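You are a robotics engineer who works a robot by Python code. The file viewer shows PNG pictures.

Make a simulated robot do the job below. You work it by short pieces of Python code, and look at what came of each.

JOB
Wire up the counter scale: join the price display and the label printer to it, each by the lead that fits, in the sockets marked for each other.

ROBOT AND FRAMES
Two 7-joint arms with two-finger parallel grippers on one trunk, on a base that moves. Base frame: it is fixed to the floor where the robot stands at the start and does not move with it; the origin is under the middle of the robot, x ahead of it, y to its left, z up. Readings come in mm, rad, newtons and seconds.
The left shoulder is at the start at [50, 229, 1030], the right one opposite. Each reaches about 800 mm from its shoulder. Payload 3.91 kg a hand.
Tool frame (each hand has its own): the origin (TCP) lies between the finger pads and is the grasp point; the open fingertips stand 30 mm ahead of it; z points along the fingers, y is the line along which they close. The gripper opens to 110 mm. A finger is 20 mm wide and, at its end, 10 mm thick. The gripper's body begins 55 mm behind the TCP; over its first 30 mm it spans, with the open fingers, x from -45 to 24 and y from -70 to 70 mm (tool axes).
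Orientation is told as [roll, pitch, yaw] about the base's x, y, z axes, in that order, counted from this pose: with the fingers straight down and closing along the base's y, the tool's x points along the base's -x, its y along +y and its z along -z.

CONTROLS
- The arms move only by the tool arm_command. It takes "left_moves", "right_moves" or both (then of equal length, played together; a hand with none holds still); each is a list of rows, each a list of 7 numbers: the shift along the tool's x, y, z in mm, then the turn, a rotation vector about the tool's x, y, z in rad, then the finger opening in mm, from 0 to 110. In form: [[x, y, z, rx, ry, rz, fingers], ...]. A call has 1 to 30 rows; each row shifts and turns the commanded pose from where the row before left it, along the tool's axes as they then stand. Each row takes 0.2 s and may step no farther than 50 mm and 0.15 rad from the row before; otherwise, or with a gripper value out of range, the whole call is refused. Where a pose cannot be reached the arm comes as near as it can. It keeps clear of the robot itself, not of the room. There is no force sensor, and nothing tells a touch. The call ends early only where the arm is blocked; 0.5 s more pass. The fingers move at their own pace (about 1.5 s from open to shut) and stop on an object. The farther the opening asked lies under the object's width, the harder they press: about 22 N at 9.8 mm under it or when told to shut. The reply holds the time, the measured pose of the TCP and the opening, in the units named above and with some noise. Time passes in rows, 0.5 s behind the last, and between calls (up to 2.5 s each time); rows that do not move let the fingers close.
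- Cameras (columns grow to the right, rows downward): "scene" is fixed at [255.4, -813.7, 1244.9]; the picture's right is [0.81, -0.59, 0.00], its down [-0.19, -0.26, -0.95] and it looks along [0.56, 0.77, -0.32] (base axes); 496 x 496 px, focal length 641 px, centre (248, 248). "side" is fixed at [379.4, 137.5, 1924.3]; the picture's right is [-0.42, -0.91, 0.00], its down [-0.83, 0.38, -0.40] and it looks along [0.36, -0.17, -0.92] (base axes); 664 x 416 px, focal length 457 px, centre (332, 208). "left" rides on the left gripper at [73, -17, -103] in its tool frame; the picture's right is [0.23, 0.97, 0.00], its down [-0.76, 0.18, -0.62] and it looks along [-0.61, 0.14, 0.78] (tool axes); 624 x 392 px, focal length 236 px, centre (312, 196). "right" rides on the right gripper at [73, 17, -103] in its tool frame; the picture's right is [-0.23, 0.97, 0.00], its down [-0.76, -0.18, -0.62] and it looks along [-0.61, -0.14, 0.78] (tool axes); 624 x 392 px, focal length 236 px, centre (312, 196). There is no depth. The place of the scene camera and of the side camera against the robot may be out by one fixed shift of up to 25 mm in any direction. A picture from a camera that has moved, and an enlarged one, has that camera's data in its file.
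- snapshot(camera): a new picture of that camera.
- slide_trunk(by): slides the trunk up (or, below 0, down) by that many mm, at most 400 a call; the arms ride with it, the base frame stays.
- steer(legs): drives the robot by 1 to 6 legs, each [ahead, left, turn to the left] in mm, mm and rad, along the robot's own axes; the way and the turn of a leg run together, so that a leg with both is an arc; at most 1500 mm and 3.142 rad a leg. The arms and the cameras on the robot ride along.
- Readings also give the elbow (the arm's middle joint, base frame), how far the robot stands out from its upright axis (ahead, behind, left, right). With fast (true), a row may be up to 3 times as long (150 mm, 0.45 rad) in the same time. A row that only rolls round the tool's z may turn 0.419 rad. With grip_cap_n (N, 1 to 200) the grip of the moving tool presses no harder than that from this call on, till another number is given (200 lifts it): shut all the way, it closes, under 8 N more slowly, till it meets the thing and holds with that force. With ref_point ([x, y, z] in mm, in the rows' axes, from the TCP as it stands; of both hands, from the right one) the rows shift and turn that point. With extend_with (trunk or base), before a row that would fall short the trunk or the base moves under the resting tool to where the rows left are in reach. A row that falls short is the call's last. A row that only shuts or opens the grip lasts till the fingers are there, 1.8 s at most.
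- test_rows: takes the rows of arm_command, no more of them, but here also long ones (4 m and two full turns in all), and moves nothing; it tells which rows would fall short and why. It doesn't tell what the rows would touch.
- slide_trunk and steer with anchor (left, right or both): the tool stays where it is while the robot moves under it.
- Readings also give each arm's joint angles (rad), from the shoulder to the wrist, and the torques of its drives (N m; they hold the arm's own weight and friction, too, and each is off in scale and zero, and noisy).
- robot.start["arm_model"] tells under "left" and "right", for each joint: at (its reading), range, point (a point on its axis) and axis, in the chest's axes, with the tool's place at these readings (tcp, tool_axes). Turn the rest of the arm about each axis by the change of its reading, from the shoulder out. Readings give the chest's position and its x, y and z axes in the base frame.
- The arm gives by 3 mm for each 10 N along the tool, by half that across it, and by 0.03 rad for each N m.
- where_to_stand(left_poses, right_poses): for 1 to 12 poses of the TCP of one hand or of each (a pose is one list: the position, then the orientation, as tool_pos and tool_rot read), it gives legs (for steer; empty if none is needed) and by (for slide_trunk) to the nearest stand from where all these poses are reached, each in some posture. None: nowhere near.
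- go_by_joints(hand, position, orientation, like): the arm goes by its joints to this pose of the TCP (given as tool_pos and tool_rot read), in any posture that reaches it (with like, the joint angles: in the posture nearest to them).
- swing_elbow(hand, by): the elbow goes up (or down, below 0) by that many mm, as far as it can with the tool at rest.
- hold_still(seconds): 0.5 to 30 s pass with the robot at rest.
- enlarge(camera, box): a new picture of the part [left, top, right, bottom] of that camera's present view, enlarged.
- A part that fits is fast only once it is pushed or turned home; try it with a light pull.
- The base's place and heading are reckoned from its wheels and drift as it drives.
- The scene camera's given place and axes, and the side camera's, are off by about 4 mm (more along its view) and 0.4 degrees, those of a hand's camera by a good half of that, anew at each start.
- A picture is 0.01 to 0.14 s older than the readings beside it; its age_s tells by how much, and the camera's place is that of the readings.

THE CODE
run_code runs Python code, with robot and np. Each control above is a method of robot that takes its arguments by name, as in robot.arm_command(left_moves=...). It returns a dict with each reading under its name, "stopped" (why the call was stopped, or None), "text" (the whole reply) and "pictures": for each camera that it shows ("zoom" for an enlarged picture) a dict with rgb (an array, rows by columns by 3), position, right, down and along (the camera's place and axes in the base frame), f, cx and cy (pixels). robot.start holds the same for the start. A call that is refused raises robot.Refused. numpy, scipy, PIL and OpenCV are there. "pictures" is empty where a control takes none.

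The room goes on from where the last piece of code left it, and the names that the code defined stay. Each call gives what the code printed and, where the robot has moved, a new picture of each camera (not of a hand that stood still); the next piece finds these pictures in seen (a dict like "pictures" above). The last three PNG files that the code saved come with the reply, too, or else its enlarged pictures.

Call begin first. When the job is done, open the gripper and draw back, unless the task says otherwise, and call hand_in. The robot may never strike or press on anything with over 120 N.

Request:
begin()

```text
The code runs in /workdir/runs/start0.
t: 0.0
left_tool_pos: [314.7, 159.1, 1190.6]
left_tool_rot: [-0.002, 0.0, 0.001]
left_grip_width: 110.0
left_joint angles: [2.515, 0.648, -1.595, 1.642, -0.724, 2.011, -1.955]
left_joint torques: [8.23, -1.47, 4.31, -3.15, -0.06, 0.09, 0.07]
left_elbow: [202.2, 401.6, 1239.4]
right_tool_pos: [395.9, -131.7, 1112.5]
right_tool_rot: [0.001, 0.001, 0.0]
right_grip_width: 109.6
right_joint angles: [2.073, 0.56, -1.346, 1.62, -1.075, 2.011, -1.92]
right_joint torques: [11.76, 0.01, 5.07, -2.66, -0.09, -0.05, 0.07]
right_elbow: [286.5, -376.6, 1166.5]
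trunk travel left (down, up): [-250.0, 253.0]
robot x, y, heading: [-0.8, 3.7, -0.006]
stands out: [440.0, 295.0, 462.0, 444.0]
chest position: [-0.5, 0.4, 1029.9]
chest axes: [[1.0, 0.0, 0.0], [0.0, 1.0, 0.0], [0.0, 0.0, 1.0]]
at 0 s; pictures: scene, right, left, side
```

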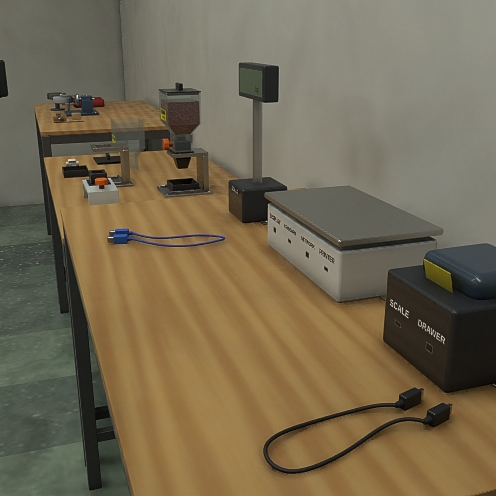

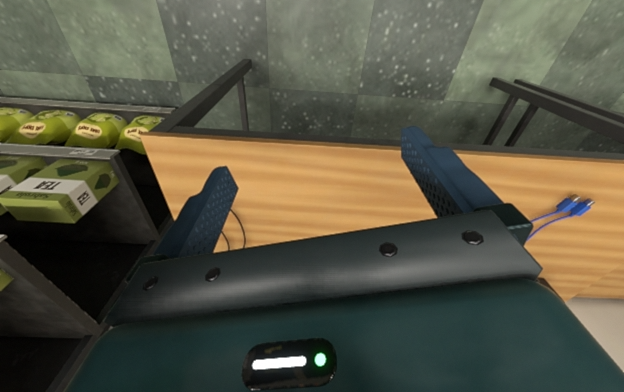

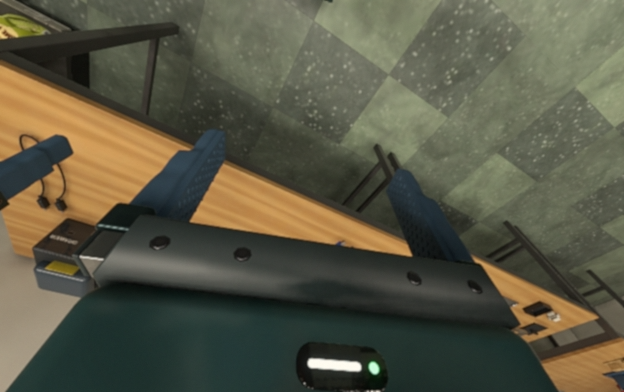

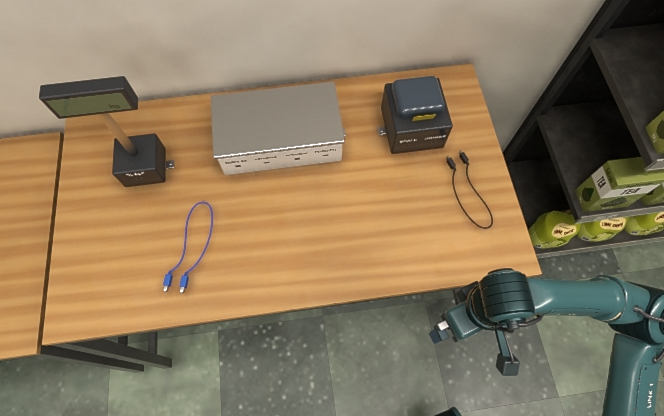

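```python
import numpy as np, json
from PIL import Image
print(robot.start.keys())
print(robot.start["arm_model"])
for k,v in robot.start['pictures'].items():
    print(k,{a:b for a,b in v.items() if a!='rgb'})
def save(p,name):
    Image.fromarray(np.asarray(p['rgb']).astype(np.uint8)).save(name)
z1=robot.enlarge(camera='scene',box=[255,185,365,295])['pictures']['zoom']; save(z1,'z1.png')
z2=robot.enlarge(camera='scene',box=[370,280,490,440])['pictures']['zoom']; save(z2,'z2.png')
z3=robot.enlarge(camera='side',box=[90,90,360,200])['pictures']['zoom']; save(z3,'z3.png')
print({a:b for a,b in z1.items() if a!='rgb'}, z1['rgb'].shape)
```

```text
dict_keys(['stopped', 'text', 't', 'left_tool_pos', 'left_tool_rot', 'left_grip_width', 'left_joint angles', 'left_joint torques', 'left_elbow', 'right_tool_pos', 'right_tool_rot', 'right_grip_width', 'right_joint angles', 'right_joint torques', 'right_elbow', 'trunk travel left (down, up)', 'robot x, y, heading', 'stands out', 'chest position', 'chest axes', 'pictures', 'arm_model'])
{'left': {'at': [2.51415, 0.64804, -1.5961, 1.64166, -0.72414, 2.00992, -1.95494], 'range': [[-1.15192, 2.96706], [-0.40143, 2.56563], [-2.56563, 2.56563], [0.03491, 2.51327], [-2.86234, 2.86234], [-2.00713, 2.00713], [-3.00197, 3.00197]], 'point': [[50.0, 164.6, 0.0], [50.0, 229.0, 0.0], [93.5, 285.1, 60.0], [202.6, 400.2, 209.6], [245.2, 330.7, 264.1], [314.6, 159.7, 351.1], [314.7, 159.6, 296.1]], 'axis': [[0.0, -1.0, 0.0], [-0.8095, 0.0, 0.5871], [-0.4681, -0.6036, -0.6454], [0.8003, 0.0201, -0.5992], [-0.3406, 0.8378, -0.4267], [0.9264, 0.3765, -0.0002], [-0.0005, 0.0016, 1.0]], 'slides': [False, False, False, False, False, False, False], 'tcp': [314.7, 159.4, 161.1], 'tool_axes': [[-1.0, -0.0019, -0.0005], [-0.0019, 1.0, -0.0016], [0.0005, -0.0016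, -1.0]]}, 'right': {'at': [2.0738, 0.5599, -1.34513, 1.61914, -1.07582, 2.00992, -1.91951], 'range': [[-1.15192, 2.96706], [-0.40143, 2.56563], [-2.56563, 2.56563], [0.03491, 2.51327], [-2.86234, 2.86234], [-2.00713, 2.00713], [-3.00197, 3.00197]], 'point': [[50.0, -164.6, 0.0], [50.0, -229.0, 0.0], [119.0, -278.4, 38.0], [287.1, -377.1, 135.5], [331.9, -305.3, 184.9], [395.0, -131.7, 271.7], [395.0, -131.7, 216.7]], 'axis': [[0.0, -1.0, 0.0], [0.482, 0.0, -0.8762], [0.7424, -0.531, 0.4084], [-0.5739, -0.1896, 0.7967], [0.3093, 0.8506, 0.4252], [-0.9399, 0.3415, 0.0005], [-0.0005, 0.0002, -1.0]], 'slides': [False, False, False, False, False, False, False], 'tcp': [394.9, -131.7, 81.7], 'tool_axes': [[-1.0, -0.0001, 0.0005], [-0.0001, 1.0, 0.0002], [-0.0005, 0.0002, -1.0]]}}
scene {'position': array([ 255.4, -813.7, 1244.9]), 'right': array([ 0.8095, -0.5871,  0.    ]), 'down': array([-0.1851, -0.2552, -0.949 ]), 'along': array([ 0.5572,  0.7683, -0.3152]), 'f': 640.7, 'cx': 248.0, 'cy': 248.0, 'age_s': 0.092}
right {'position': array([ 321.8, -115.6, 1213.6]), 'right': array([2.274e-01, 9.738e-01, 2.000e-04]), 'down': array([ 0.7617, -0.1779,  0.623 ]), 'along': array([ 0.6068, -0.1415, -0.7822]), 'f': 236.1, 'cx': 312.0, 'cy': 196.0, 'age_s': 0.019}
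left {'position': array([ 241.6,  142.7, 1293.7]), 'right': array([-0.2297,  0.9733, -0.0019]), 'down': array([0.7607, 0.1807, 0.6235]), 'along': array([ 0.6072,  0.1418, -0.7818]), 'f': 236.1, 'cx': 312.0, 'cy': 196.0, 'age_s': 0.038}
side {'position': array([ 379.4,  137.5, 1924.3]), 'right': array([-0.4176, -0.9087,  0.    ]), 'down': array([-0.8333,  0.3829, -0.3987]), 'along': array([ 0.3623, -0.1665, -0.9171]), 'f': 457.0, 'cx': 332.0, 'cy': 208.0, 'age_s': 0.096}
{'position': array([ 255.4, -813.7, 1244.9]), 'right': array([ 0.8095, -0.5871,  0.    ]), 'down': array([-0.1851, -0.2552, -0.949 ]), 'along': array([ 0.5572,  0.7683, -0.3152]), 'f': 2889.0, 'cx': -31.6, 'cy': 284.1, 'age_s': 0.092} (496, 496, 3)
at 0 s; pictures: z1.png, z2.png, z3.png
```

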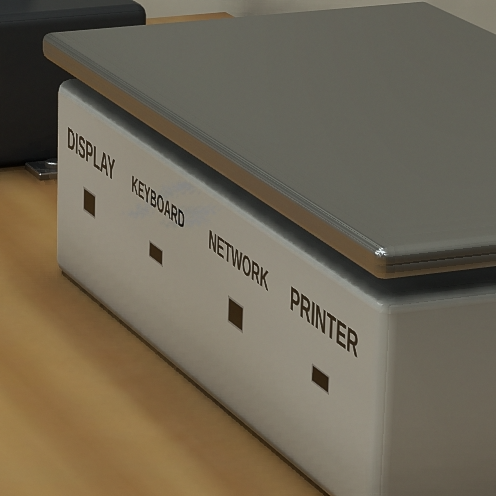

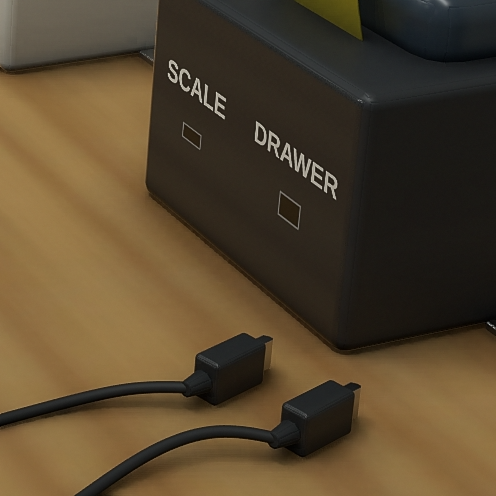

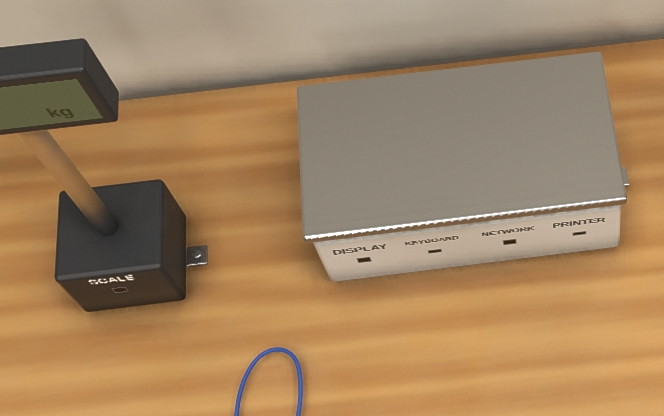

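```python
def zoom(cam,box,name=None):
    p=robot.enlarge(camera=cam,box=box)['pictures']['zoom']
    if name: save(p,name)
    return p
z1=zoom('scene',[95,205,165,275],'z1.png')
z2=zoom('scene',[390,375,460,445],'z2.png')
z3=zoom('scene',[220,160,290,230],'z3.png')
```

```text
at 0 s; pictures: z1.png, z2.png, z3.png
```

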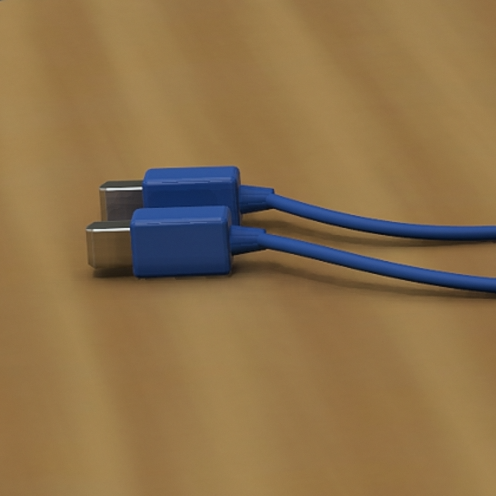

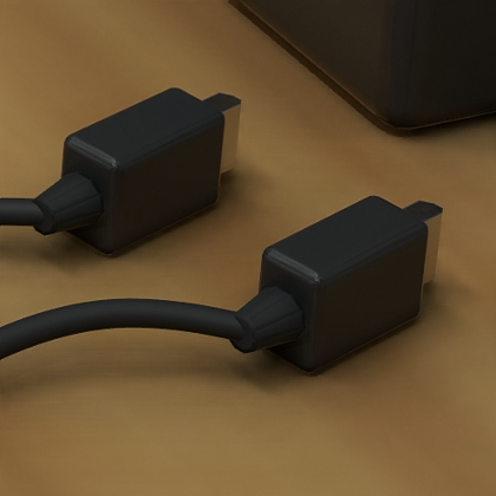

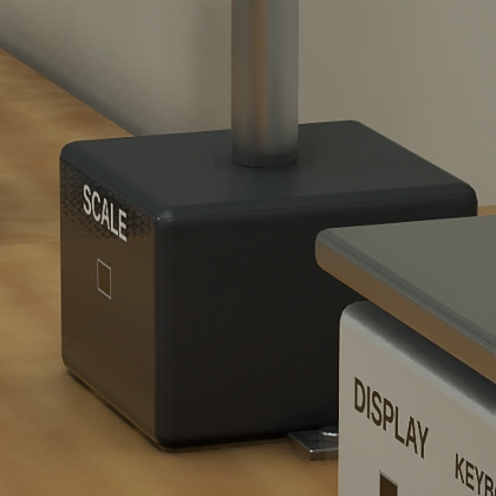

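```python
z4=zoom('side',[130,245,230,310],'z1.png')
z5=zoom('side',[375,115,495,190],'z2.png')
z6=zoom('side',[95,135,195,200],'z3.png')
```

```text
at 0 s; pictures: z1.png, z2.png, z3.png
```

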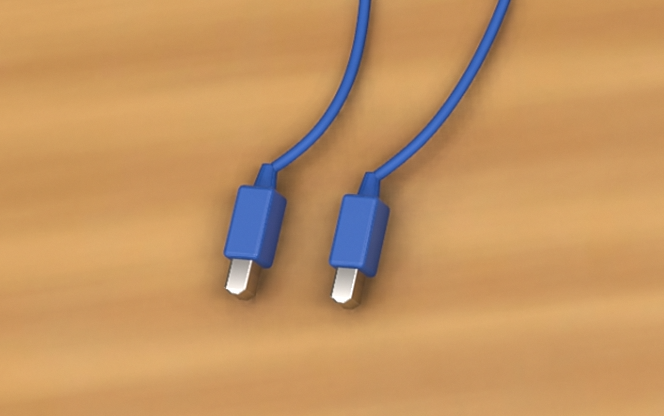

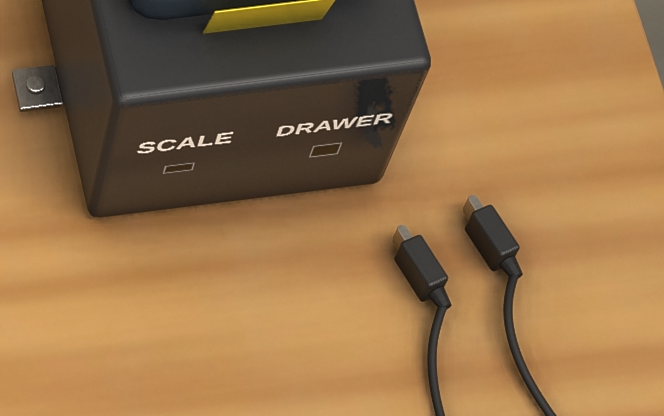

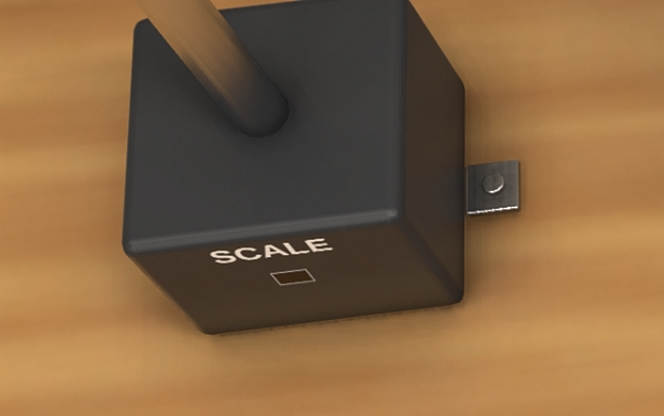

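```python
from scipy.spatial.transform import Rotation as Rot
def ray(p,u,v):
    d=p['along']+p['right']*(u-p['cx'])/p['f']+p['down']*(v-p['cy'])/p['f']
    return np.array(p['position'],float), d/np.linalg.norm(d)
def tri(*obs):
    A=np.zeros((3,3));b=np.zeros(3);R=[ray(*o) for o in obs]
    for o,d in R:
        M=np.eye(3)-np.outer(d,d);A+=M;b+=M@o
    x=np.linalg.solve(A,b)
    return x,[round(float(np.linalg.norm(np.cross(x-o,d))),2) for o,d in R]
def proj(p,X):
    d=np.array(X,float)-p['position']
    z=d@p['along']
    return np.array([p['cx']+p['f']*(d@p['right'])/z,p['cy']+p['f']*(d@p['down'])/z])
def onz(p,u,v,z):
    o,d=ray(p,u,v);return o+d*(z-o[2])/d[2]
np.set_printoptions(precision=2,suppress=True,linewidth=160)
a1=zoom('scene',[255,185,365,295]);a2=zoom('scene',[370,280,490,440]);a3=zoom('side',[90,90,360,200])
print('scale DISPLAY',tri((a1,89.5,203),(a3,364,260)))
print('scale KEYB',tri((a1,156,253),(a3,434.5,251)))
print('scale NET',tri((a1,235.5,315),(a3,509.5,242)))
print('scale PRINTER',tri((a1,320,379),(a3,579.5,233.5)))
print('printer SCALE',tri((a2,191.5,136),(z5,179,168)))
print('printer DRAWER',tri((a2,289,211),(z5,325,150)))
print('display SCALE',tri((z3,104,278),(z6,293,277)))
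print('black tip L',tri((z2,224,97),(z5,402,228)))
print('black tip R',tri((z2,425,206),(z5,472,198)))
print('black rear L',tri((z2,42,214),(z5,443,304)))
print('black rear R',tri((z2,245,333),(z5,515,275)))
print('blue rear R',tri((z1,265,238),(z4,371,176)))
print('blue rear L',tri((z1,274,197),(z4,267,167)))
print('blue tip R',tri((z1,88,226),(z4,340,302)))
print('blue tip L',tri((z1,100,185),(z4,235,293)))
print('printer bot L',tri((a2,149,193),(z5,92,215)))
print('printer bot R',tri((a2,338,352),(z5,382,182)))
print('display bot L',tri((z3,65,370),(z6,208,333)))
print('display bot R',tri((z3,163,449),(z6,461,302)))
print('scale plate FR',tri((a1,381,253),(a3,625,200)))
print('scale plate FL',tri((a1,46,35),(a3,304,237)))
```

```text
scale DISPLAY (array([997.47, 120.28, 886.05]), [0.27, 0.27])
scale KEYB (array([976.36,  49.28, 885.96]), [0.57, 0.57])
scale NET (array([953.54, -26.66, 885.14]), [0.86, 0.86])
scale PRINTER (array([931.87, -98.06, 885.13]), [1.03, 1.03])
printer SCALE (array([ 869.63, -306.2 ,  884.1 ]), [1.78, 1.78])
printer DRAWER (array([ 849.4 , -374.56,  883.35]), [2.02, 2.02])
display SCALE (array([1069.41,  361.31,  887.87]), [0.39, 0.39])
black tip L (array([ 808.2 , -400.67,  854.17]), [2.5, 2.5])
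black tip R (array([ 808.67, -440.43,  853.6 ]), [2.58, 2.58])
black rear L (array([ 765.79, -400.3 ,  847.7 ]), [2.92, 2.92])
black rear R (array([ 765.62, -440.7 ,  847.14]), [2.45, 2.45])
blue rear R (array([796.1 , 333.34, 851.32]), [0.0, 0.0])
blue rear L (array([815.92, 367.88, 851.49]), [0.14, 0.14])
blue tip R (array([752.68, 357.13, 856.94]), [0.14, 0.14])
blue tip L (array([771.86, 391.22, 857.43]), [0.18, 0.18])
printer bot L (array([ 884.34, -273.13,  839.64]), [2.33, 2.33])
printer bot R (array([ 839.81, -411.08,  841.7 ]), [2.7, 2.7])
display bot L (array([1087.28,  409.57,  843.93]), [0.22, 0.22])
display bot R (array([1057.38,  310.93,  844.46]), [0.18, 0.18])
scale plate FR (array([ 915.57, -142.1 ,  947.03]), [0.59, 0.59])
scale plate FL (array([1008.85,  166.68,  949.64]), [0.4, 0.4])
at 0 s; pictures: 011_zoom.png, 012_zoom.png, 013_zoom.png
```

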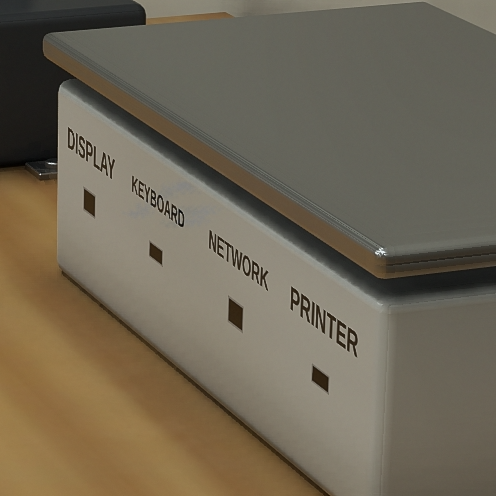

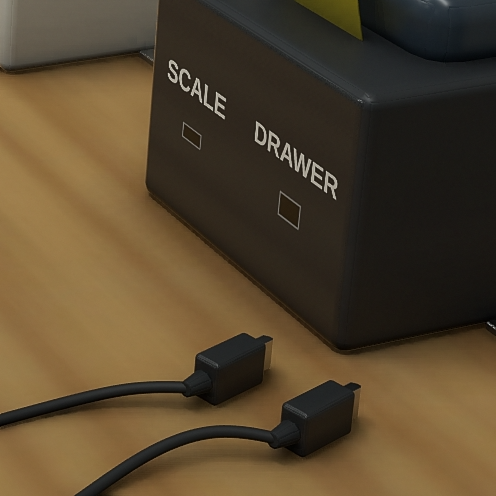

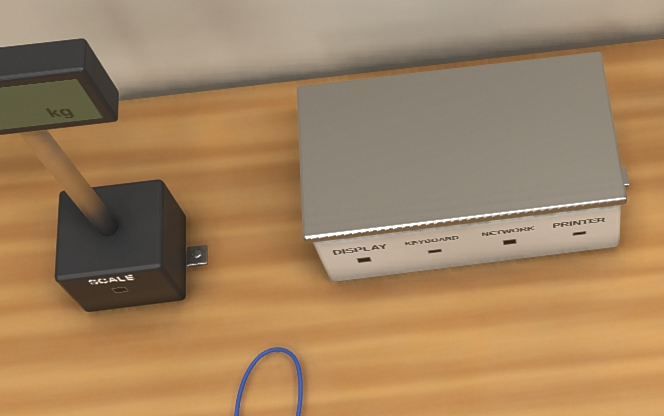

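```python
S=robot.start['pictures']
H0=np.arctan2(-65.6,218.3)
def uv(X,h=None):
    h=H0 if h is None else h
    return np.array([X[0]*np.cos(h)+X[1]*np.sin(h),-X[0]*np.sin(h)+X[1]*np.cos(h),X[2]])
def xy(U,h=None):
    h=H0 if h is None else h
    return np.array([U[0]*np.cos(h)-U[1]*np.sin(h),U[0]*np.sin(h)+U[1]*np.cos(h),U[2]])
print(H0)
for n,(u,v) in dict(FL=(44,345),FR=(541,274),BR=(471,64),BL=(66,119)).items():
    print(n,uv(onz(S['side'],u,v,842)))
def onu(p,u,v,U=920.6):
    o,d=ray(p,u,v);o=uv(o);d=uv(d);return o+d*(U-o[0])/d[0]
print('printer socket',[onu(z5,*q) for q in [(166,166),(194,163),(193,171),(164,173)]])
print('printer socket',[onu(a2,*q) for q in [(183,122),(201,134),(200,150),(182,138)]])
print('display socket',[onu(z3,*q) for q in [(97,258),(110,267),(111,299),(98,289)]])
# display head, cable paths
for q in [(160,276),(176,264),(185,245),(185,225),(190,209),(203,202),(212,212),(211,232),(202,258),(187,273)]:
    print(uv(onz(S['side'],*q,844)))
print('black')
for q in [(455,170),(453,182),(459,202),(470,218),(484,227),(492,222),(487,205),(472,186),(467,167)]:
    print(uv(onz(S['side'],*q,842)))
print('head',uv(tri((S['scene'],264,68),(S['side'],123,77))[0]),uv(tri((S['scene'],240,63),(S['side'],41,85))[0]))
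b1=zoom('scene',[262,205,322,265],'z1.png')
b2=zoom('scene',[295,230,355,290],'z2.png')
b3=zoom('side',[0,0,200,200],'z3.png')
```

```text
-0.29191901816122756
FL [542.87 874.64 842.  ]
FR [ 546.33 -303.04  842.  ]
BR [1197.55 -301.22  842.  ]
BL [1164.83  881.12  842.  ]
printer socket [array([920.6 , -35.76, 891.53]), array([920.6 , -49.35, 891.15]), array([920.6 , -50.04, 883.74]), array([920.6 , -35.74, 885.19])]
printer socket [array([920.6 , -33.66, 885.65]), array([920.6 , -47.82, 886.25]), array([920.6 , -48.05, 878.91]), array([920.6 , -33.86, 878.19])]
display socket [array([920.6 , 661.15, 892.96]), array([920.6 , 647.61, 893.12]), array([920.6 , 646.79, 882.71]), array([920.6 , 660.33, 882.8 ])]
[668.79 613.12 844.  ]
[693.79 574.65 844.  ]
[740.11 552.28 844.  ]
[793.98 551.67 844.  ]
[836.77 538.42 844.  ]
[852.02 504.73 844.  ]
[820.5 482.6 844. ]
[765.83 486.99 844.  ]
[700.36 511.23 844.  ]
[667.26 548.28 844.  ]
black
[ 854.13 -166.01  842.  ]
[ 819.8  -151.97  842.  ]
[ 760.97 -153.3   842.  ]
[ 713.31 -170.03  842.  ]
[ 684.39 -198.85  842.  ]
[ 694.83 -222.72  842.  ]
[ 742.63 -223.    842.  ]
[ 801.35 -198.74  842.  ]
[ 858.56 -200.18  842.  ]
head [ 969.14  572.72 1187.22] [ 969.4   730.03 1190.61]
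at 0 s; pictures: z1.png, z2.png, z3.png
```

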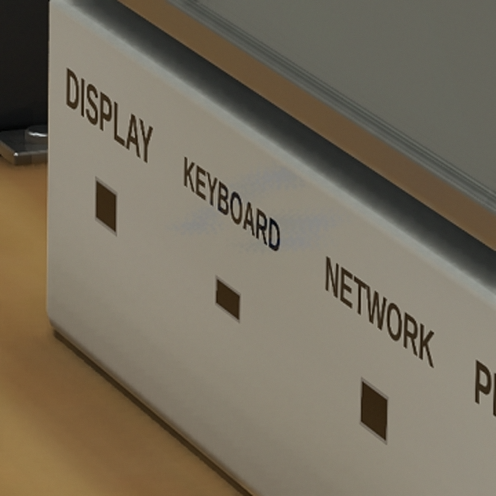

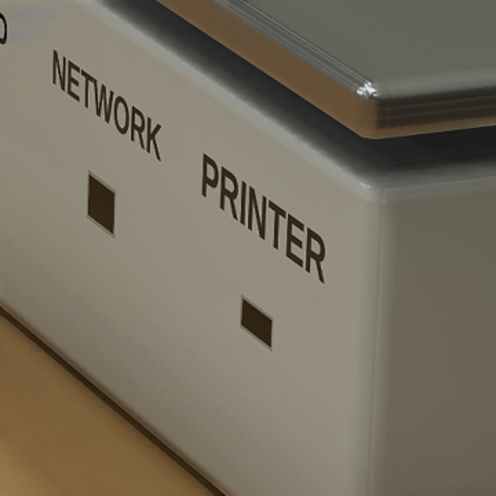

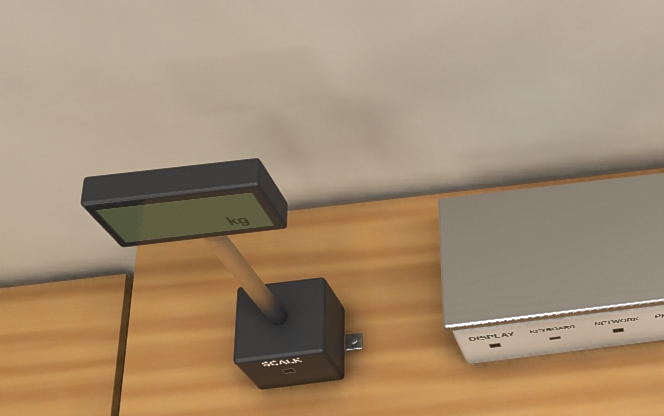

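```python
R0=np.diag([-1.,1,-1])
def rpy2R(r): return Rot.from_euler('xyz',r).as_matrix()@R0
def R2rpy(R): return Rot.from_matrix(R@R0).as_euler('xyz')
last={}
def upd(r):
    for k,v in r.items():
        if k not in('pictures','text'): last[k]=v
    if r.get('stopped'): print('STOPPED:',r['stopped'])
    return r
upd(robot.start)
def pose(h): return np.array(last[h+'_tool_pos'],float),rpy2R(last[h+'_tool_rot'])
def show(h):
    p,R=pose(h)
    print(h,'uv',uv(p),'rpy',np.round(np.array(last[h+'_tool_rot'])-[0,0,H0],3).tolist(),'grip',last[h+'_grip_width'],'q',last[h+'_joint angles'],'elb',uv(last[h+'_elbow']))
r=robot.snapshot(camera='left'); print(r['text'], list(r.keys()))
r=upd(robot.slide_trunk(by=150)); print(r['text'])
r=upd(robot.steer(legs=[[0,0,H0],[190,480,0]])); print(r['text'])
```

```text
taken ['stopped', 'text', 'taken', 'pictures']
t: 2.4
left_tool_pos: [315.0, 160.3, 1339.9]
left_tool_rot: [-0.002, 0.0, 0.001]
left_grip_width: 110.0
left_joint angles: [2.515, 0.646, -1.593, 1.634, -0.724, 2.016, -1.957]
left_joint torques: [8.54, -1.98, 4.83, -3.29, -0.06, 0.15, 0.1]
left_elbow: [202.4, 403.2, 1388.4]
right_tool_pos: [395.3, -131.3, 1261.4]
right_tool_rot: [0.001, 0.002, 0.0]
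right_grip_width: 109.6
right_joint angles: [2.079, 0.559, -1.346, 1.613, -1.073, 2.012, -1.922]
right_joint torques: [12.48, -0.73, 5.29, -2.91, -0.01, 0.03, 0.02]
right_elbow: [283.9, -376.2, 1316.4]
trunk travel left (down, up): [-400.0, 103.0]
robot x, y, heading: [-0.8, 3.7, -0.006]
stands out: [440.0, 295.0, 461.0, 444.0]
chest position: [0.3, -0.3, 1177.3]
chest axes: [[1.0, 0.0, -0.0002], [0.0, 1.0, 0.0], [0.0002, 0.0, 1.0]]
t: 8.0
left_tool_pos: [667.4, 458.5, 1340.4]
left_tool_rot: [-0.001, 0.0, -0.301]
left_grip_width: 110.0
left_joint angles: [2.515, 0.644, -1.593, 1.632, -0.723, 2.016, -1.957]
left_joint torques: [7.93, -1.63, 4.48, -3.36, -0.02, 0.06, 0.08]
left_elbow: [630.5, 719.7, 1387.5]
right_tool_pos: [657.9, 156.2, 1262.4]
right_tool_rot: [-0.001, 0.0, -0.304]
right_grip_width: 109.6
right_joint angles: [2.079, 0.557, -1.346, 1.611, -1.073, 2.014, -1.922]
right_joint torques: [11.86, -0.11, 5.0, -2.64, -0.06, -0.05, 0.06]
right_elbow: [480.9, -46.2, 1314.4]
trunk travel left (down, up): [-398.0, 105.0]
robot x, y, heading: [318.0, 400.0, -0.308]
stands out: [441.0, 295.0, 462.0, 443.0]
chest position: [320.3, 399.1, 1178.4]
chest axes: [[0.9544, -0.2984, -0.0004], [0.2984, 0.9544, -0.0004], [0.0005, 0.0003, 1.0]]
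at 8 s; pictures: scene, right, left, side
```

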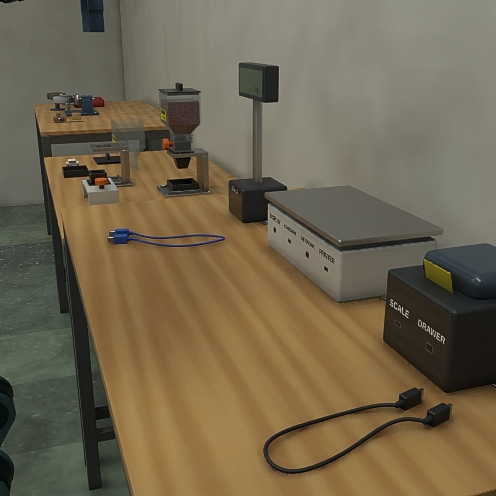

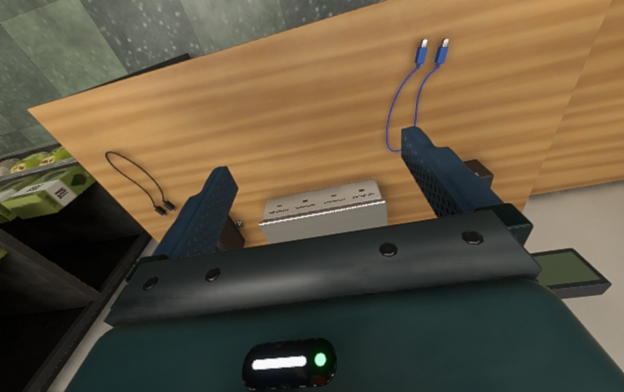

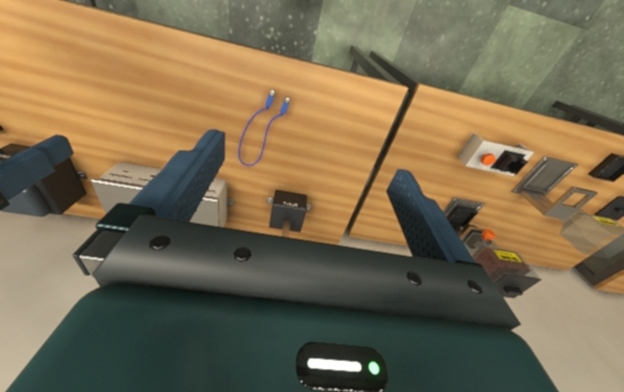

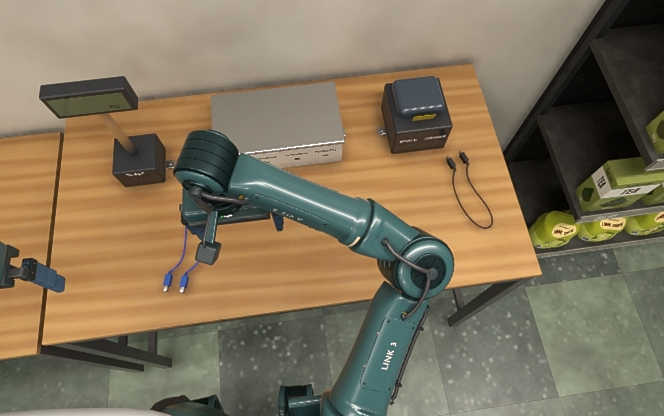

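```python
def TR(yaw=0,tilt=0,roll=0):
    # table-frame orientation: tilt>0 = fingers lean forward (along yaw heading); roll about heading axis; degrees
    return (Rot.from_euler('z',H0+np.radians(yaw))*Rot.from_euler('x',np.radians(roll))*Rot.from_euler('y',-np.radians(tilt))).as_matrix()@R0
G={'left':110,'right':110}
def mkrows(p0,Ra,wps,g,step=35,rstep=0.11):
    rows=[];p=p0.copy();R=Ra.copy()
    for p1,R1 in wps:
        rv=Rot.from_matrix(R.T@R1).as_rotvec()
        n=max(1,int(np.ceil(max(np.linalg.norm(p1-p)/step,np.linalg.norm(rv)/rstep))))
        d=(p1-p)/n
        for i in range(n):
            rows.append([*(R.T@d),*(rv/n),g]); p=p+d; R=R@Rot.from_rotvec(rv/n).as_matrix()
    return [[float(x) for x in r] for r in rows]
def send(h,rows,**kw):
    r=None
    for i in range(0,len(rows),30):
        r=upd(robot.arm_command(**{h+'_moves':rows[i:i+30]},**kw))
        if r.get('stopped'): print(r['text']); break
    return r
def path(h,wps,g=None,step=35,rstep=0.11,test=False,**kw):
    if g is None: g=G[h]
    p,R=pose(h)
    rows=mkrows(p,R,[(xy(U),Rr) for U,Rr in wps],g,step,rstep)
    if test:
        t=robot.test_rows(**{h+'_moves':rows[:30]}); print(len(rows),t['text']); return t
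    G[h]=g
    return send(h,rows,**kw)
def goto(h,U,R,g=None,**kw): return path(h,[(np.array(U,float),R)],g,**kw)
goto('left',[640,640,1020],TR(0,0),test=True)
goto('right',[720,330,1020],TR(0,30),test=True)
```

```text
10 every row is in reach
8 every row is in reach
at 8 s; pictures: scene, side
```

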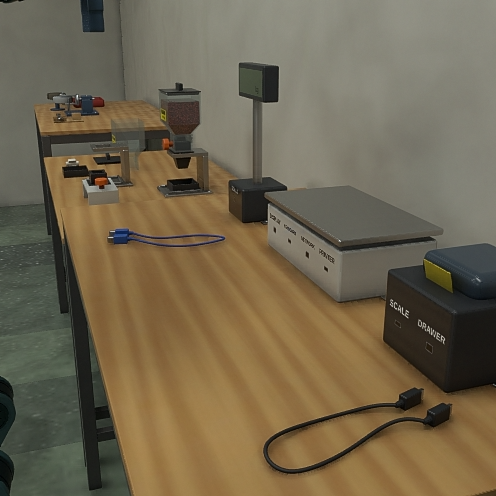

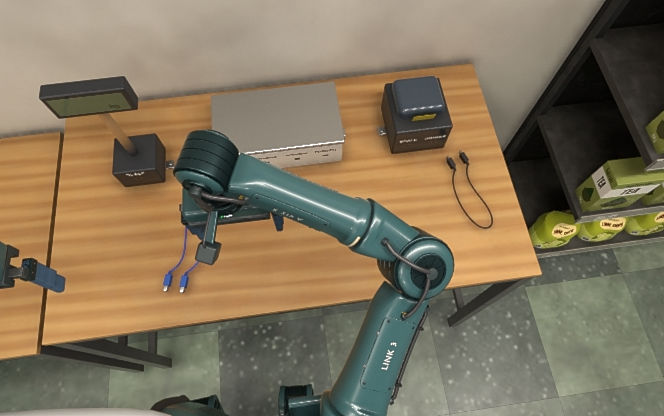

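```python
goto('left',[640,620,1000],TR(0,0)); show('left')
goto('right',[740,350,1000],TR(0,30)); show('right')
```

```text
left uv [641.98 619.46 998.2 ] rpy [-0.001, 0.008, -0.002] grip 110.0 q [1.923, 0.639, -1.979, 1.812, -1.332, 1.325, -2.047] elb [ 493.03  871.56 1259.8 ]
right uv [740.64 350.58 997.9 ] rpy [0.003, -0.523, -0.001] grip 109.6 q [1.688, 0.585, -1.77, 1.756, -2.0, 1.23, -1.873] elb [ 507.36   87.93 1206.5 ]
at 13 s; pictures: scene, right, left, side
```

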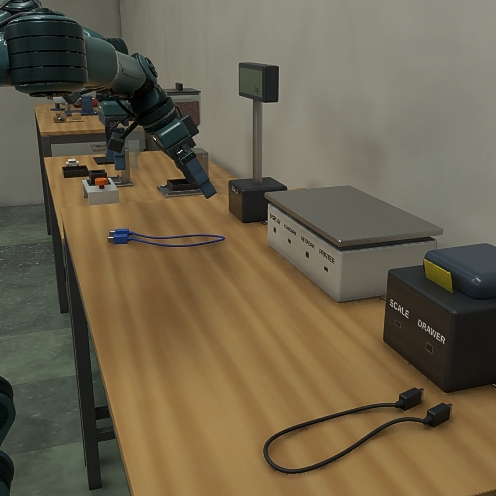

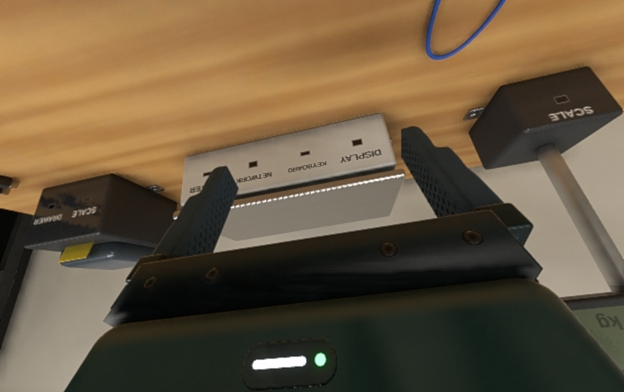

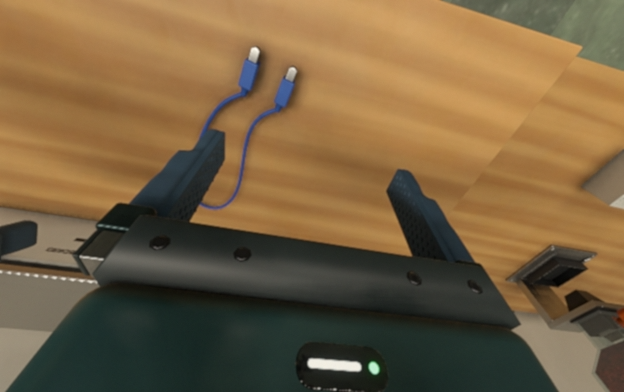

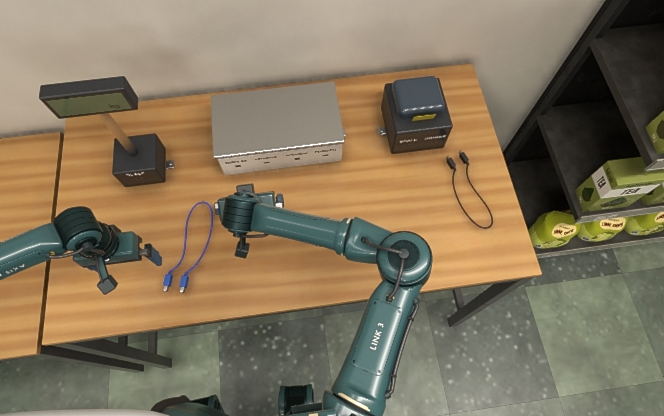

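```python
from PIL import ImageDraw
import cv2
SZ={'left':(624,392),'right':(624,392),'scene':(496,496),'side':(664,416)}
def snap(cam): return robot.snapshot(camera=cam)['pictures'][cam]
def look(cam,U,mag=6,name=None,full=None):
    p=full or snap(cam); c=proj(p,xy(U)); W,Hh=SZ[cam]
    w=W/mag;h=Hh/mag
    l=min(max(c[0]-w/2,0),W-w);t=min(max(c[1]-h/2,0),Hh-h)
    return zoom(cam,[int(round(l)),int(round(t)),int(round(l+w)),int(round(t+h))],name)
def triu(*o):
    x,e=tri(*o);return uv(x),e
L1=look('left',[645,572,850],4,'z1.png')
Rd1=look('right',[920,402,886],6,'z2.png')
Rs1=look('right',[920,654,886],6,'z3.png')
print({a:b for a,b in L1.items() if a!='rgb'})
```

```text
{'position': array([ 717. ,  414.4, 1103.4]), 'right': array([0.06, 1.  , 0.  ]), 'down': array([ 0.78, -0.05,  0.62]), 'along': array([ 0.62, -0.04, -0.78]), 'f': 944.2, 'cx': 500.0, 'cy': 600.0, 'age_s': 0.035}
at 13 s; pictures: z1.png, z2.png, z3.png
```

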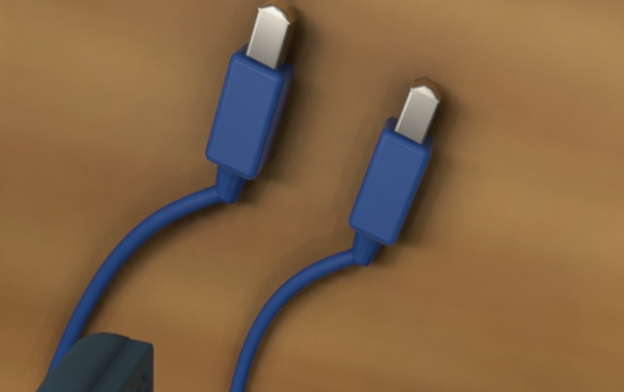

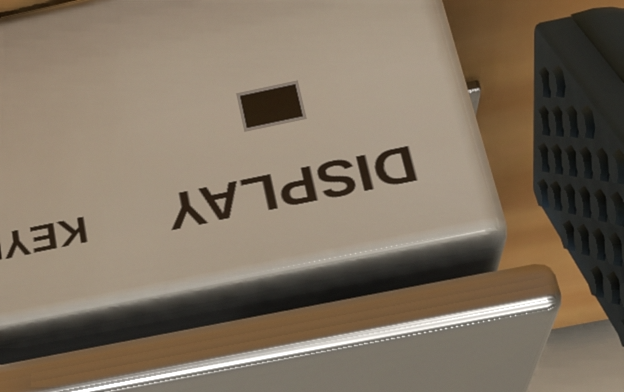

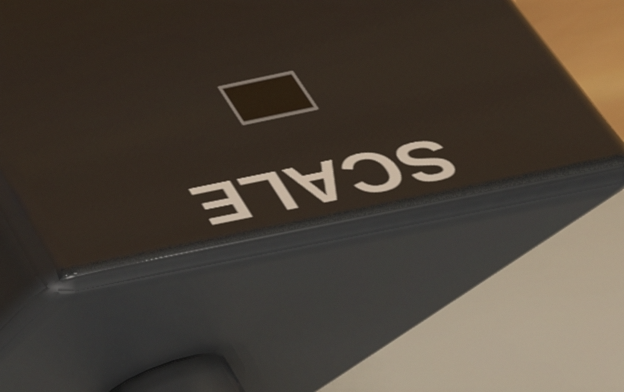

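```python
from scipy import ndimage as ndi
def projN(p,X):
    d=X-np.array(p['position']);z=d@p['along']
    return np.stack([p['cx']+p['f']*(d@p['right'])/z,p['cy']+p['f']*(d@p['down'])/z],-1)
def xyN(U):
    c,s=np.cos(H0),np.sin(H0)
    return np.stack([U[...,0]*c-U[...,1]*s,U[...,0]*s+U[...,1]*c,U[...,2]],-1)
def rect(p,C,e1,e2,h1,h2,res=0.1):
    a=np.arange(-h1,h1+1e-6,res);b=np.arange(-h2,h2+1e-6,res)
    U=np.array(C,float)+a[None,:,None]*np.array(e1,float)+b[:,None,None]*np.array(e2,float)
    q=(projN(p,xyN(U))-0.5).astype(np.float32)
    return cv2.remap(np.asarray(p['rgb']).astype(np.uint8),q[...,0],q[...,1],cv2.INTER_CUBIC),U
def findsock(p,C,dark=False,h=(26,18)):
    im,U=rect(p,C,(0,-1,0),(0,0,-1),*h)
    g=cv2.GaussianBlur(im.astype(np.float32).mean(2),(0,0),1.0)
    best=None
    for th in np.arange(40,130,5):
        lab,n=ndi.label(g<th)
        for i,s in enumerate(ndi.find_objects(lab)):
            hh=s[0].stop-s[0].start;ww=s[1].stop-s[1].start
            if s[0].start==0 or s[1].start==0 or s[0].stop==g.shape[0] or s[1].stop==g.shape[1]: continue
            if not(100<ww<170 and 45<hh<130): continue
            m=lab==i+1; fill=m.sum()/(hh*ww)
            if fill<0.8: continue
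            ring=ndi.binary_dilation(m,iterations=6)&~m
            mid=(np.median(g[m])+np.percentile(g[ring],85))/2
            sc=abs(th-mid)
            if best is None or sc<best[0]: best=(sc,m,th)
    if best is None: return None,im,None
    m=best[1];c=U[m].mean(0);sz=U[m].std(0)[1:]*np.sqrt(12)
    return c,im,sz
SOCK={'D':[920.6,402.4,886],'K':[920.6,328.3,886],'N':[920.6,249,885],'P':[920.6,174.4,885],'dS':[920.6,654,888],'pS':[920.6,-43,884]}
OBS=[]
def observe(h,names,ims=None):
    upd(robot.hold_still(seconds=0.5))
    f=snap(h)
    for n in names:
        c=proj(f,xy(SOCK[n]))
        if not(20<c[0]<604 and 15<c[1]<300): continue
        p=look(h,SOCK[n],6 if np.linalg.norm(xy(SOCK[n])-f['position'])>230 else 4,full=f)
        c,im,sz=findsock(p,SOCK[n])
        if ims is not None: ims.append(cv2.resize(im,None,fx=0.3,fy=0.3,interpolation=cv2.INTER_AREA))
        if c is None: print(h,n,'none');continue
        OBS.append(dict(h=h,n=n,px=proj(p,xy(c)),p={a:b for a,b in p.items() if a!='rgb'},tool=pose(h)))
        print(h,n,c,sz,'cam',uv(p['position']))
def sheet(ims,name='z1.png',cols=5):
    hh=max(i.shape[0] for i in ims);ww=max(i.shape[1] for i in ims)
    rows=(len(ims)+cols-1)//cols
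    o=np.zeros((rows*hh,cols*ww,3),np.uint8)
    for k,i in enumerate(ims): o[k//cols*hh:k//cols*hh+i.shape[0],k%cols*ww:k%cols*ww+i.shape[1]]=i
    Image.fromarray(o).save(name)
ims=[]
observe('right',['D','K','N','dS'],ims)
goto('right',[800,350,940],TR(0,40)); show('right')
observe('right',['D','K','N','dS'],ims)
goto('right',[790,290,950],TR(35,40)); show('right')
observe('right',['D','K','N','dS'],ims)
sheet(ims,cols=4)
```

```text
right D none
right K none
right N none
right dS none
right uv [798.87 348.97 940.9 ] rpy [-0.007, -0.695, 0.003] grip 109.6 q [1.552, 0.506, -1.834, 1.566, -2.293, 1.037, -1.801] elb [ 513.88  107.23 1166.7 ]
right D none
right K none
right N none
right uv [790.78 289.01 949.1 ] rpy [0.008, -0.701, 0.608] grip 109.6 q [1.606, 0.791, -1.885, 1.564, -1.698, 0.588, -2.899] elb [ 466.86   32.64 1180.4 ]
right D none
right K none
right N none
right dS none
at 17 s; pictures: scene, right, side, z1.png
```

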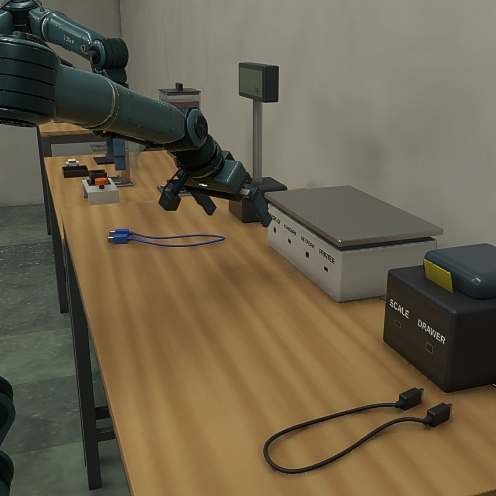

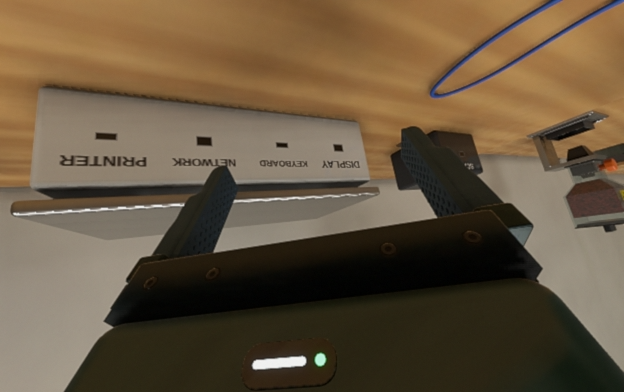

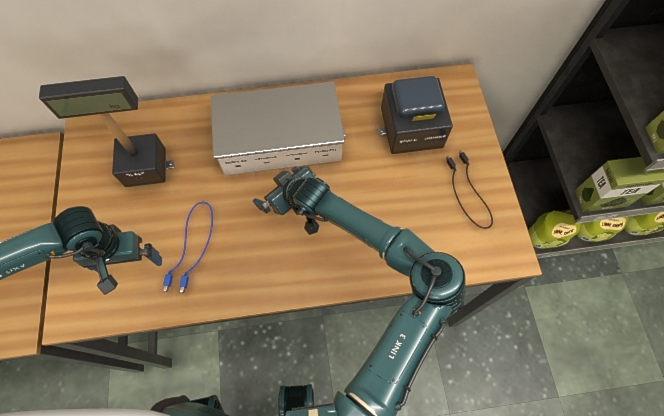

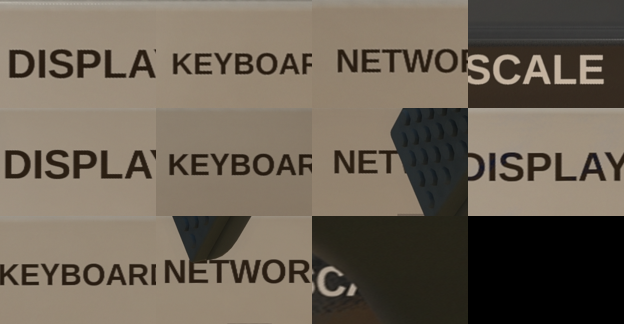

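```python
for k in SOCK: SOCK[k]=np.array(SOCK[k],float)+[0,-3,-23]
ims=[]
observe('right',['D','K','N','P'],ims)
goto('right',[820,380,915],TR(0,35)); show('right')
observe('right',['D','K','N','dS'],ims)
goto('right',[810,400,930],TR(-35,35)); show('right')
observe('right',['D','K','N','P'],ims)
goto('right',[760,370,980],TR(0,25)); show('right')
observe('right',['D','K','N','dS'],ims)
sheet(ims,cols=4)
```

```text
right D [920.6  403.2  861.53] [13.26  9.21] cam [681.76 233.79 981.2 ]
right K [920.6  326.08 861.59] [13.54  5.7 ] cam [681.76 233.79 981.2 ]
right N [920.6  243.84 861.67] [13.39  9.25] cam [681.76 233.79 981.2 ]
right P [920.6  166.64 861.74] [13.62  5.8 ] cam [681.76 233.79 981.2 ]
right uv [819.4  378.63 915.2 ] rpy [-0.001, -0.614, -0.003] grip 109.6 q [1.534, 0.344, -1.881, 1.339, -2.149, 0.977, -1.874] elb [ 533.7   154.22 1164.7 ]
right D [920.6 396.  861.7] [13.38  9.29] cam [700.73 396.85 956.6 ]
right K [920.6  318.56 861.69] [13.62  5.89] cam [700.73 396.85 956.6 ]
right N none
right uv [810.76 401.83 929.  ] rpy [-0.007, -0.607, -0.609] grip 109.6 q [1.524, 0.091, -1.838, 1.103, -2.108, 1.384, -1.391] elb [ 545.77  232.19 1164.3 ]
right D [920.6  390.91 860.13] [13.49  9.36] cam [722.6  484.97 971.4 ]
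right K [920.6  312.64 859.99] [13.76  5.9 ] cam [722.6  484.97 971.4 ]
right N [920.6  229.21 859.9 ] [13.51  9.3 ] cam [722.6  484.97 971.4 ]
right P none
right uv [758.55 369.85 980.3 ] rpy [0.004, -0.446, 0.002] grip 109.6 q [1.644, 0.476, -1.766, 1.581, -1.92, 1.216, -1.953] elb [ 521.35  118.87 1197.7 ]
right D [920.6  396.12 859.91] [13.31  9.18] cam [ 648.58  387.65 1042.2 ]
right K [920.6 318.9 859.9] [13.52  5.72] cam [ 648.58  387.65 1042.2 ]
right N none
right dS [920.6  657.82 859.87] [13.31  9.24] cam [ 648.58  387.65 1042.2 ]
at 24 s; pictures: scene, right, side, z1.png
```

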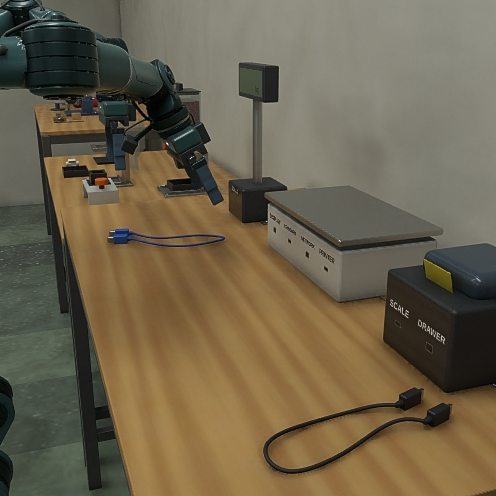

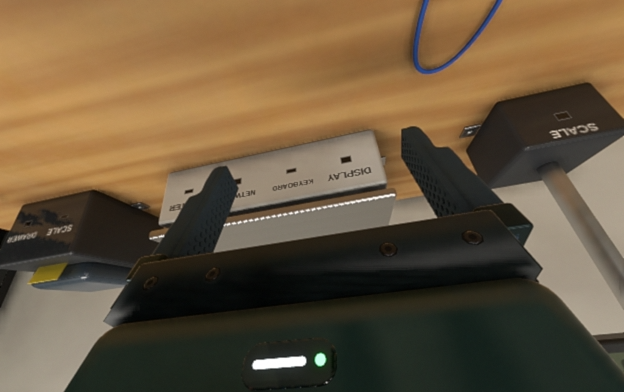

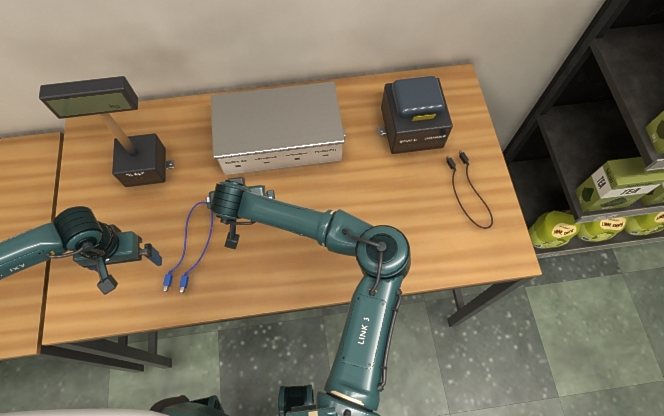

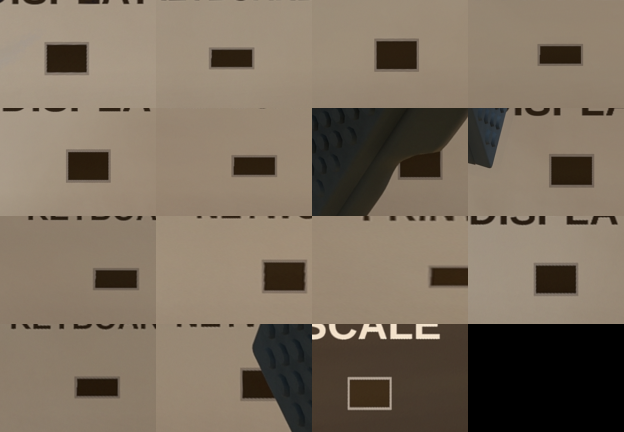

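```python
for k in SOCK: SOCK[k][0]=911.; SOCK[k][2]=865
SOCK['D'][1]=396;SOCK['K'][1]=321;SOCK['N'][1]=241;SOCK['P'][1]=166;SOCK['dS'][1]=648
ims=[]
goto('right',[835,330,930],TR(0,15,15)); show('right')
observe('right',['D','K','N'],ims)
goto('right',[780,330,900],TR(10,45,-10)); show('right')
observe('right',['D','K','N','P'],ims)
goto('right',[700,200,1020],TR(0,20)); show('right')
observe('right',['D','K','N','P','pS'],ims)
goto('left',[760,640,980],TR(0,25)); show('left')
observe('left',['D','dS'],ims)
goto('left',[825,650,915],TR(0,35)); show('left')
observe('left',['dS'],ims)
goto('left',[810,610,930],TR(-40,35)); show('left')
observe('left',['D','K','dS'],ims)
sheet(ims,cols=5)
```

```text
right uv [835.12 331.88 931.7 ] rpy [0.275, -0.241, -0.067] grip 109.6 q [1.457, 0.408, -1.606, 0.993, -1.527, 1.093, -2.555] elb [ 529.54  136.78 1151.8 ]
right D [911.   394.86 866.54] [12.8   8.82] cam [ 737.85  326.15 1015.  ]
right K [911.   320.9  866.67] [12.94  5.45] cam [ 737.85  326.15 1015.  ]
right N none
right uv [780.87 327.9  898.5 ] rpy [-0.243, -0.773, 0.347] grip 109.6 q [1.456, 0.581, -1.901, 1.663, -2.599, 0.983, -1.836] elb [ 502.52   91.18 1145.6 ]
right D [911.   395.95 866.6 ] [12.8  8.9] cam [654.48 326.99 916.4 ]
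right K [911.   321.73 866.44] [13.05  5.6 ] cam [654.48 326.99 916.4 ]
right N none
right P [911.   168.31 866.04] [13.11  5.6 ] cam [654.48 326.99 916.4 ]
right uv [ 701.1   200.35 1021.3 ] rpy [-0.002, -0.346, 0.004] grip 109.6 q [1.777, 0.993, -1.777, 1.847, -1.737, 1.281, -2.271] elb [ 416.29   -5.84 1218.1 ]
right D none
right K none
right N [911.   240.89 864.75] [12.81  8.85] cam [ 595.34  218.37 1091.5 ]
right P [911.   166.44 864.59] [13.04  5.52] cam [ 595.34  218.37 1091.5 ]
right pS none
left uv [758.17 637.99 981.2 ] rpy [-0.001, -0.437, 0.002] grip 110.0 q [1.864, 0.607, -2.061, 1.67, -1.777, 1.023, -1.979] elb [ 502.73  863.62 1247.2 ]
left D [911.   401.7  868.62] [12.69  8.73] cam [ 646.82  621.44 1044.3 ]
left dS [911.   653.36 868.58] [12.71  8.74] cam [ 646.82  621.44 1044.3 ]
left uv [825.02 649.72 914.6 ] rpy [0.005, -0.612, -0.001] grip 110.0 q [1.672, 0.522, -2.101, 1.422, -2.051, 0.796, -1.902] elb [ 517.34  840.02 1198.1 ]
left dS [911.   652.19 867.72] [12.66  8.73] cam [706.09 632.36 955.8 ]
left uv [809.08 611.73 929.5 ] rpy [-0.003, -0.612, -0.683] grip 110.0 q [1.606, 0.625, -1.923, 1.407, -1.566, 0.639, -3.004] elb [ 507.19  865.79 1178.3 ]
left D [911.   400.96 870.55] [12.49  8.69] cam [706.81 675.81 973.3 ]
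left K none
left dS [911.   651.49 869.85] [12.72  8.79] cam [706.81 675.81 973.3 ]
at 36 s; pictures: scene, right, left, side, z1.png
```

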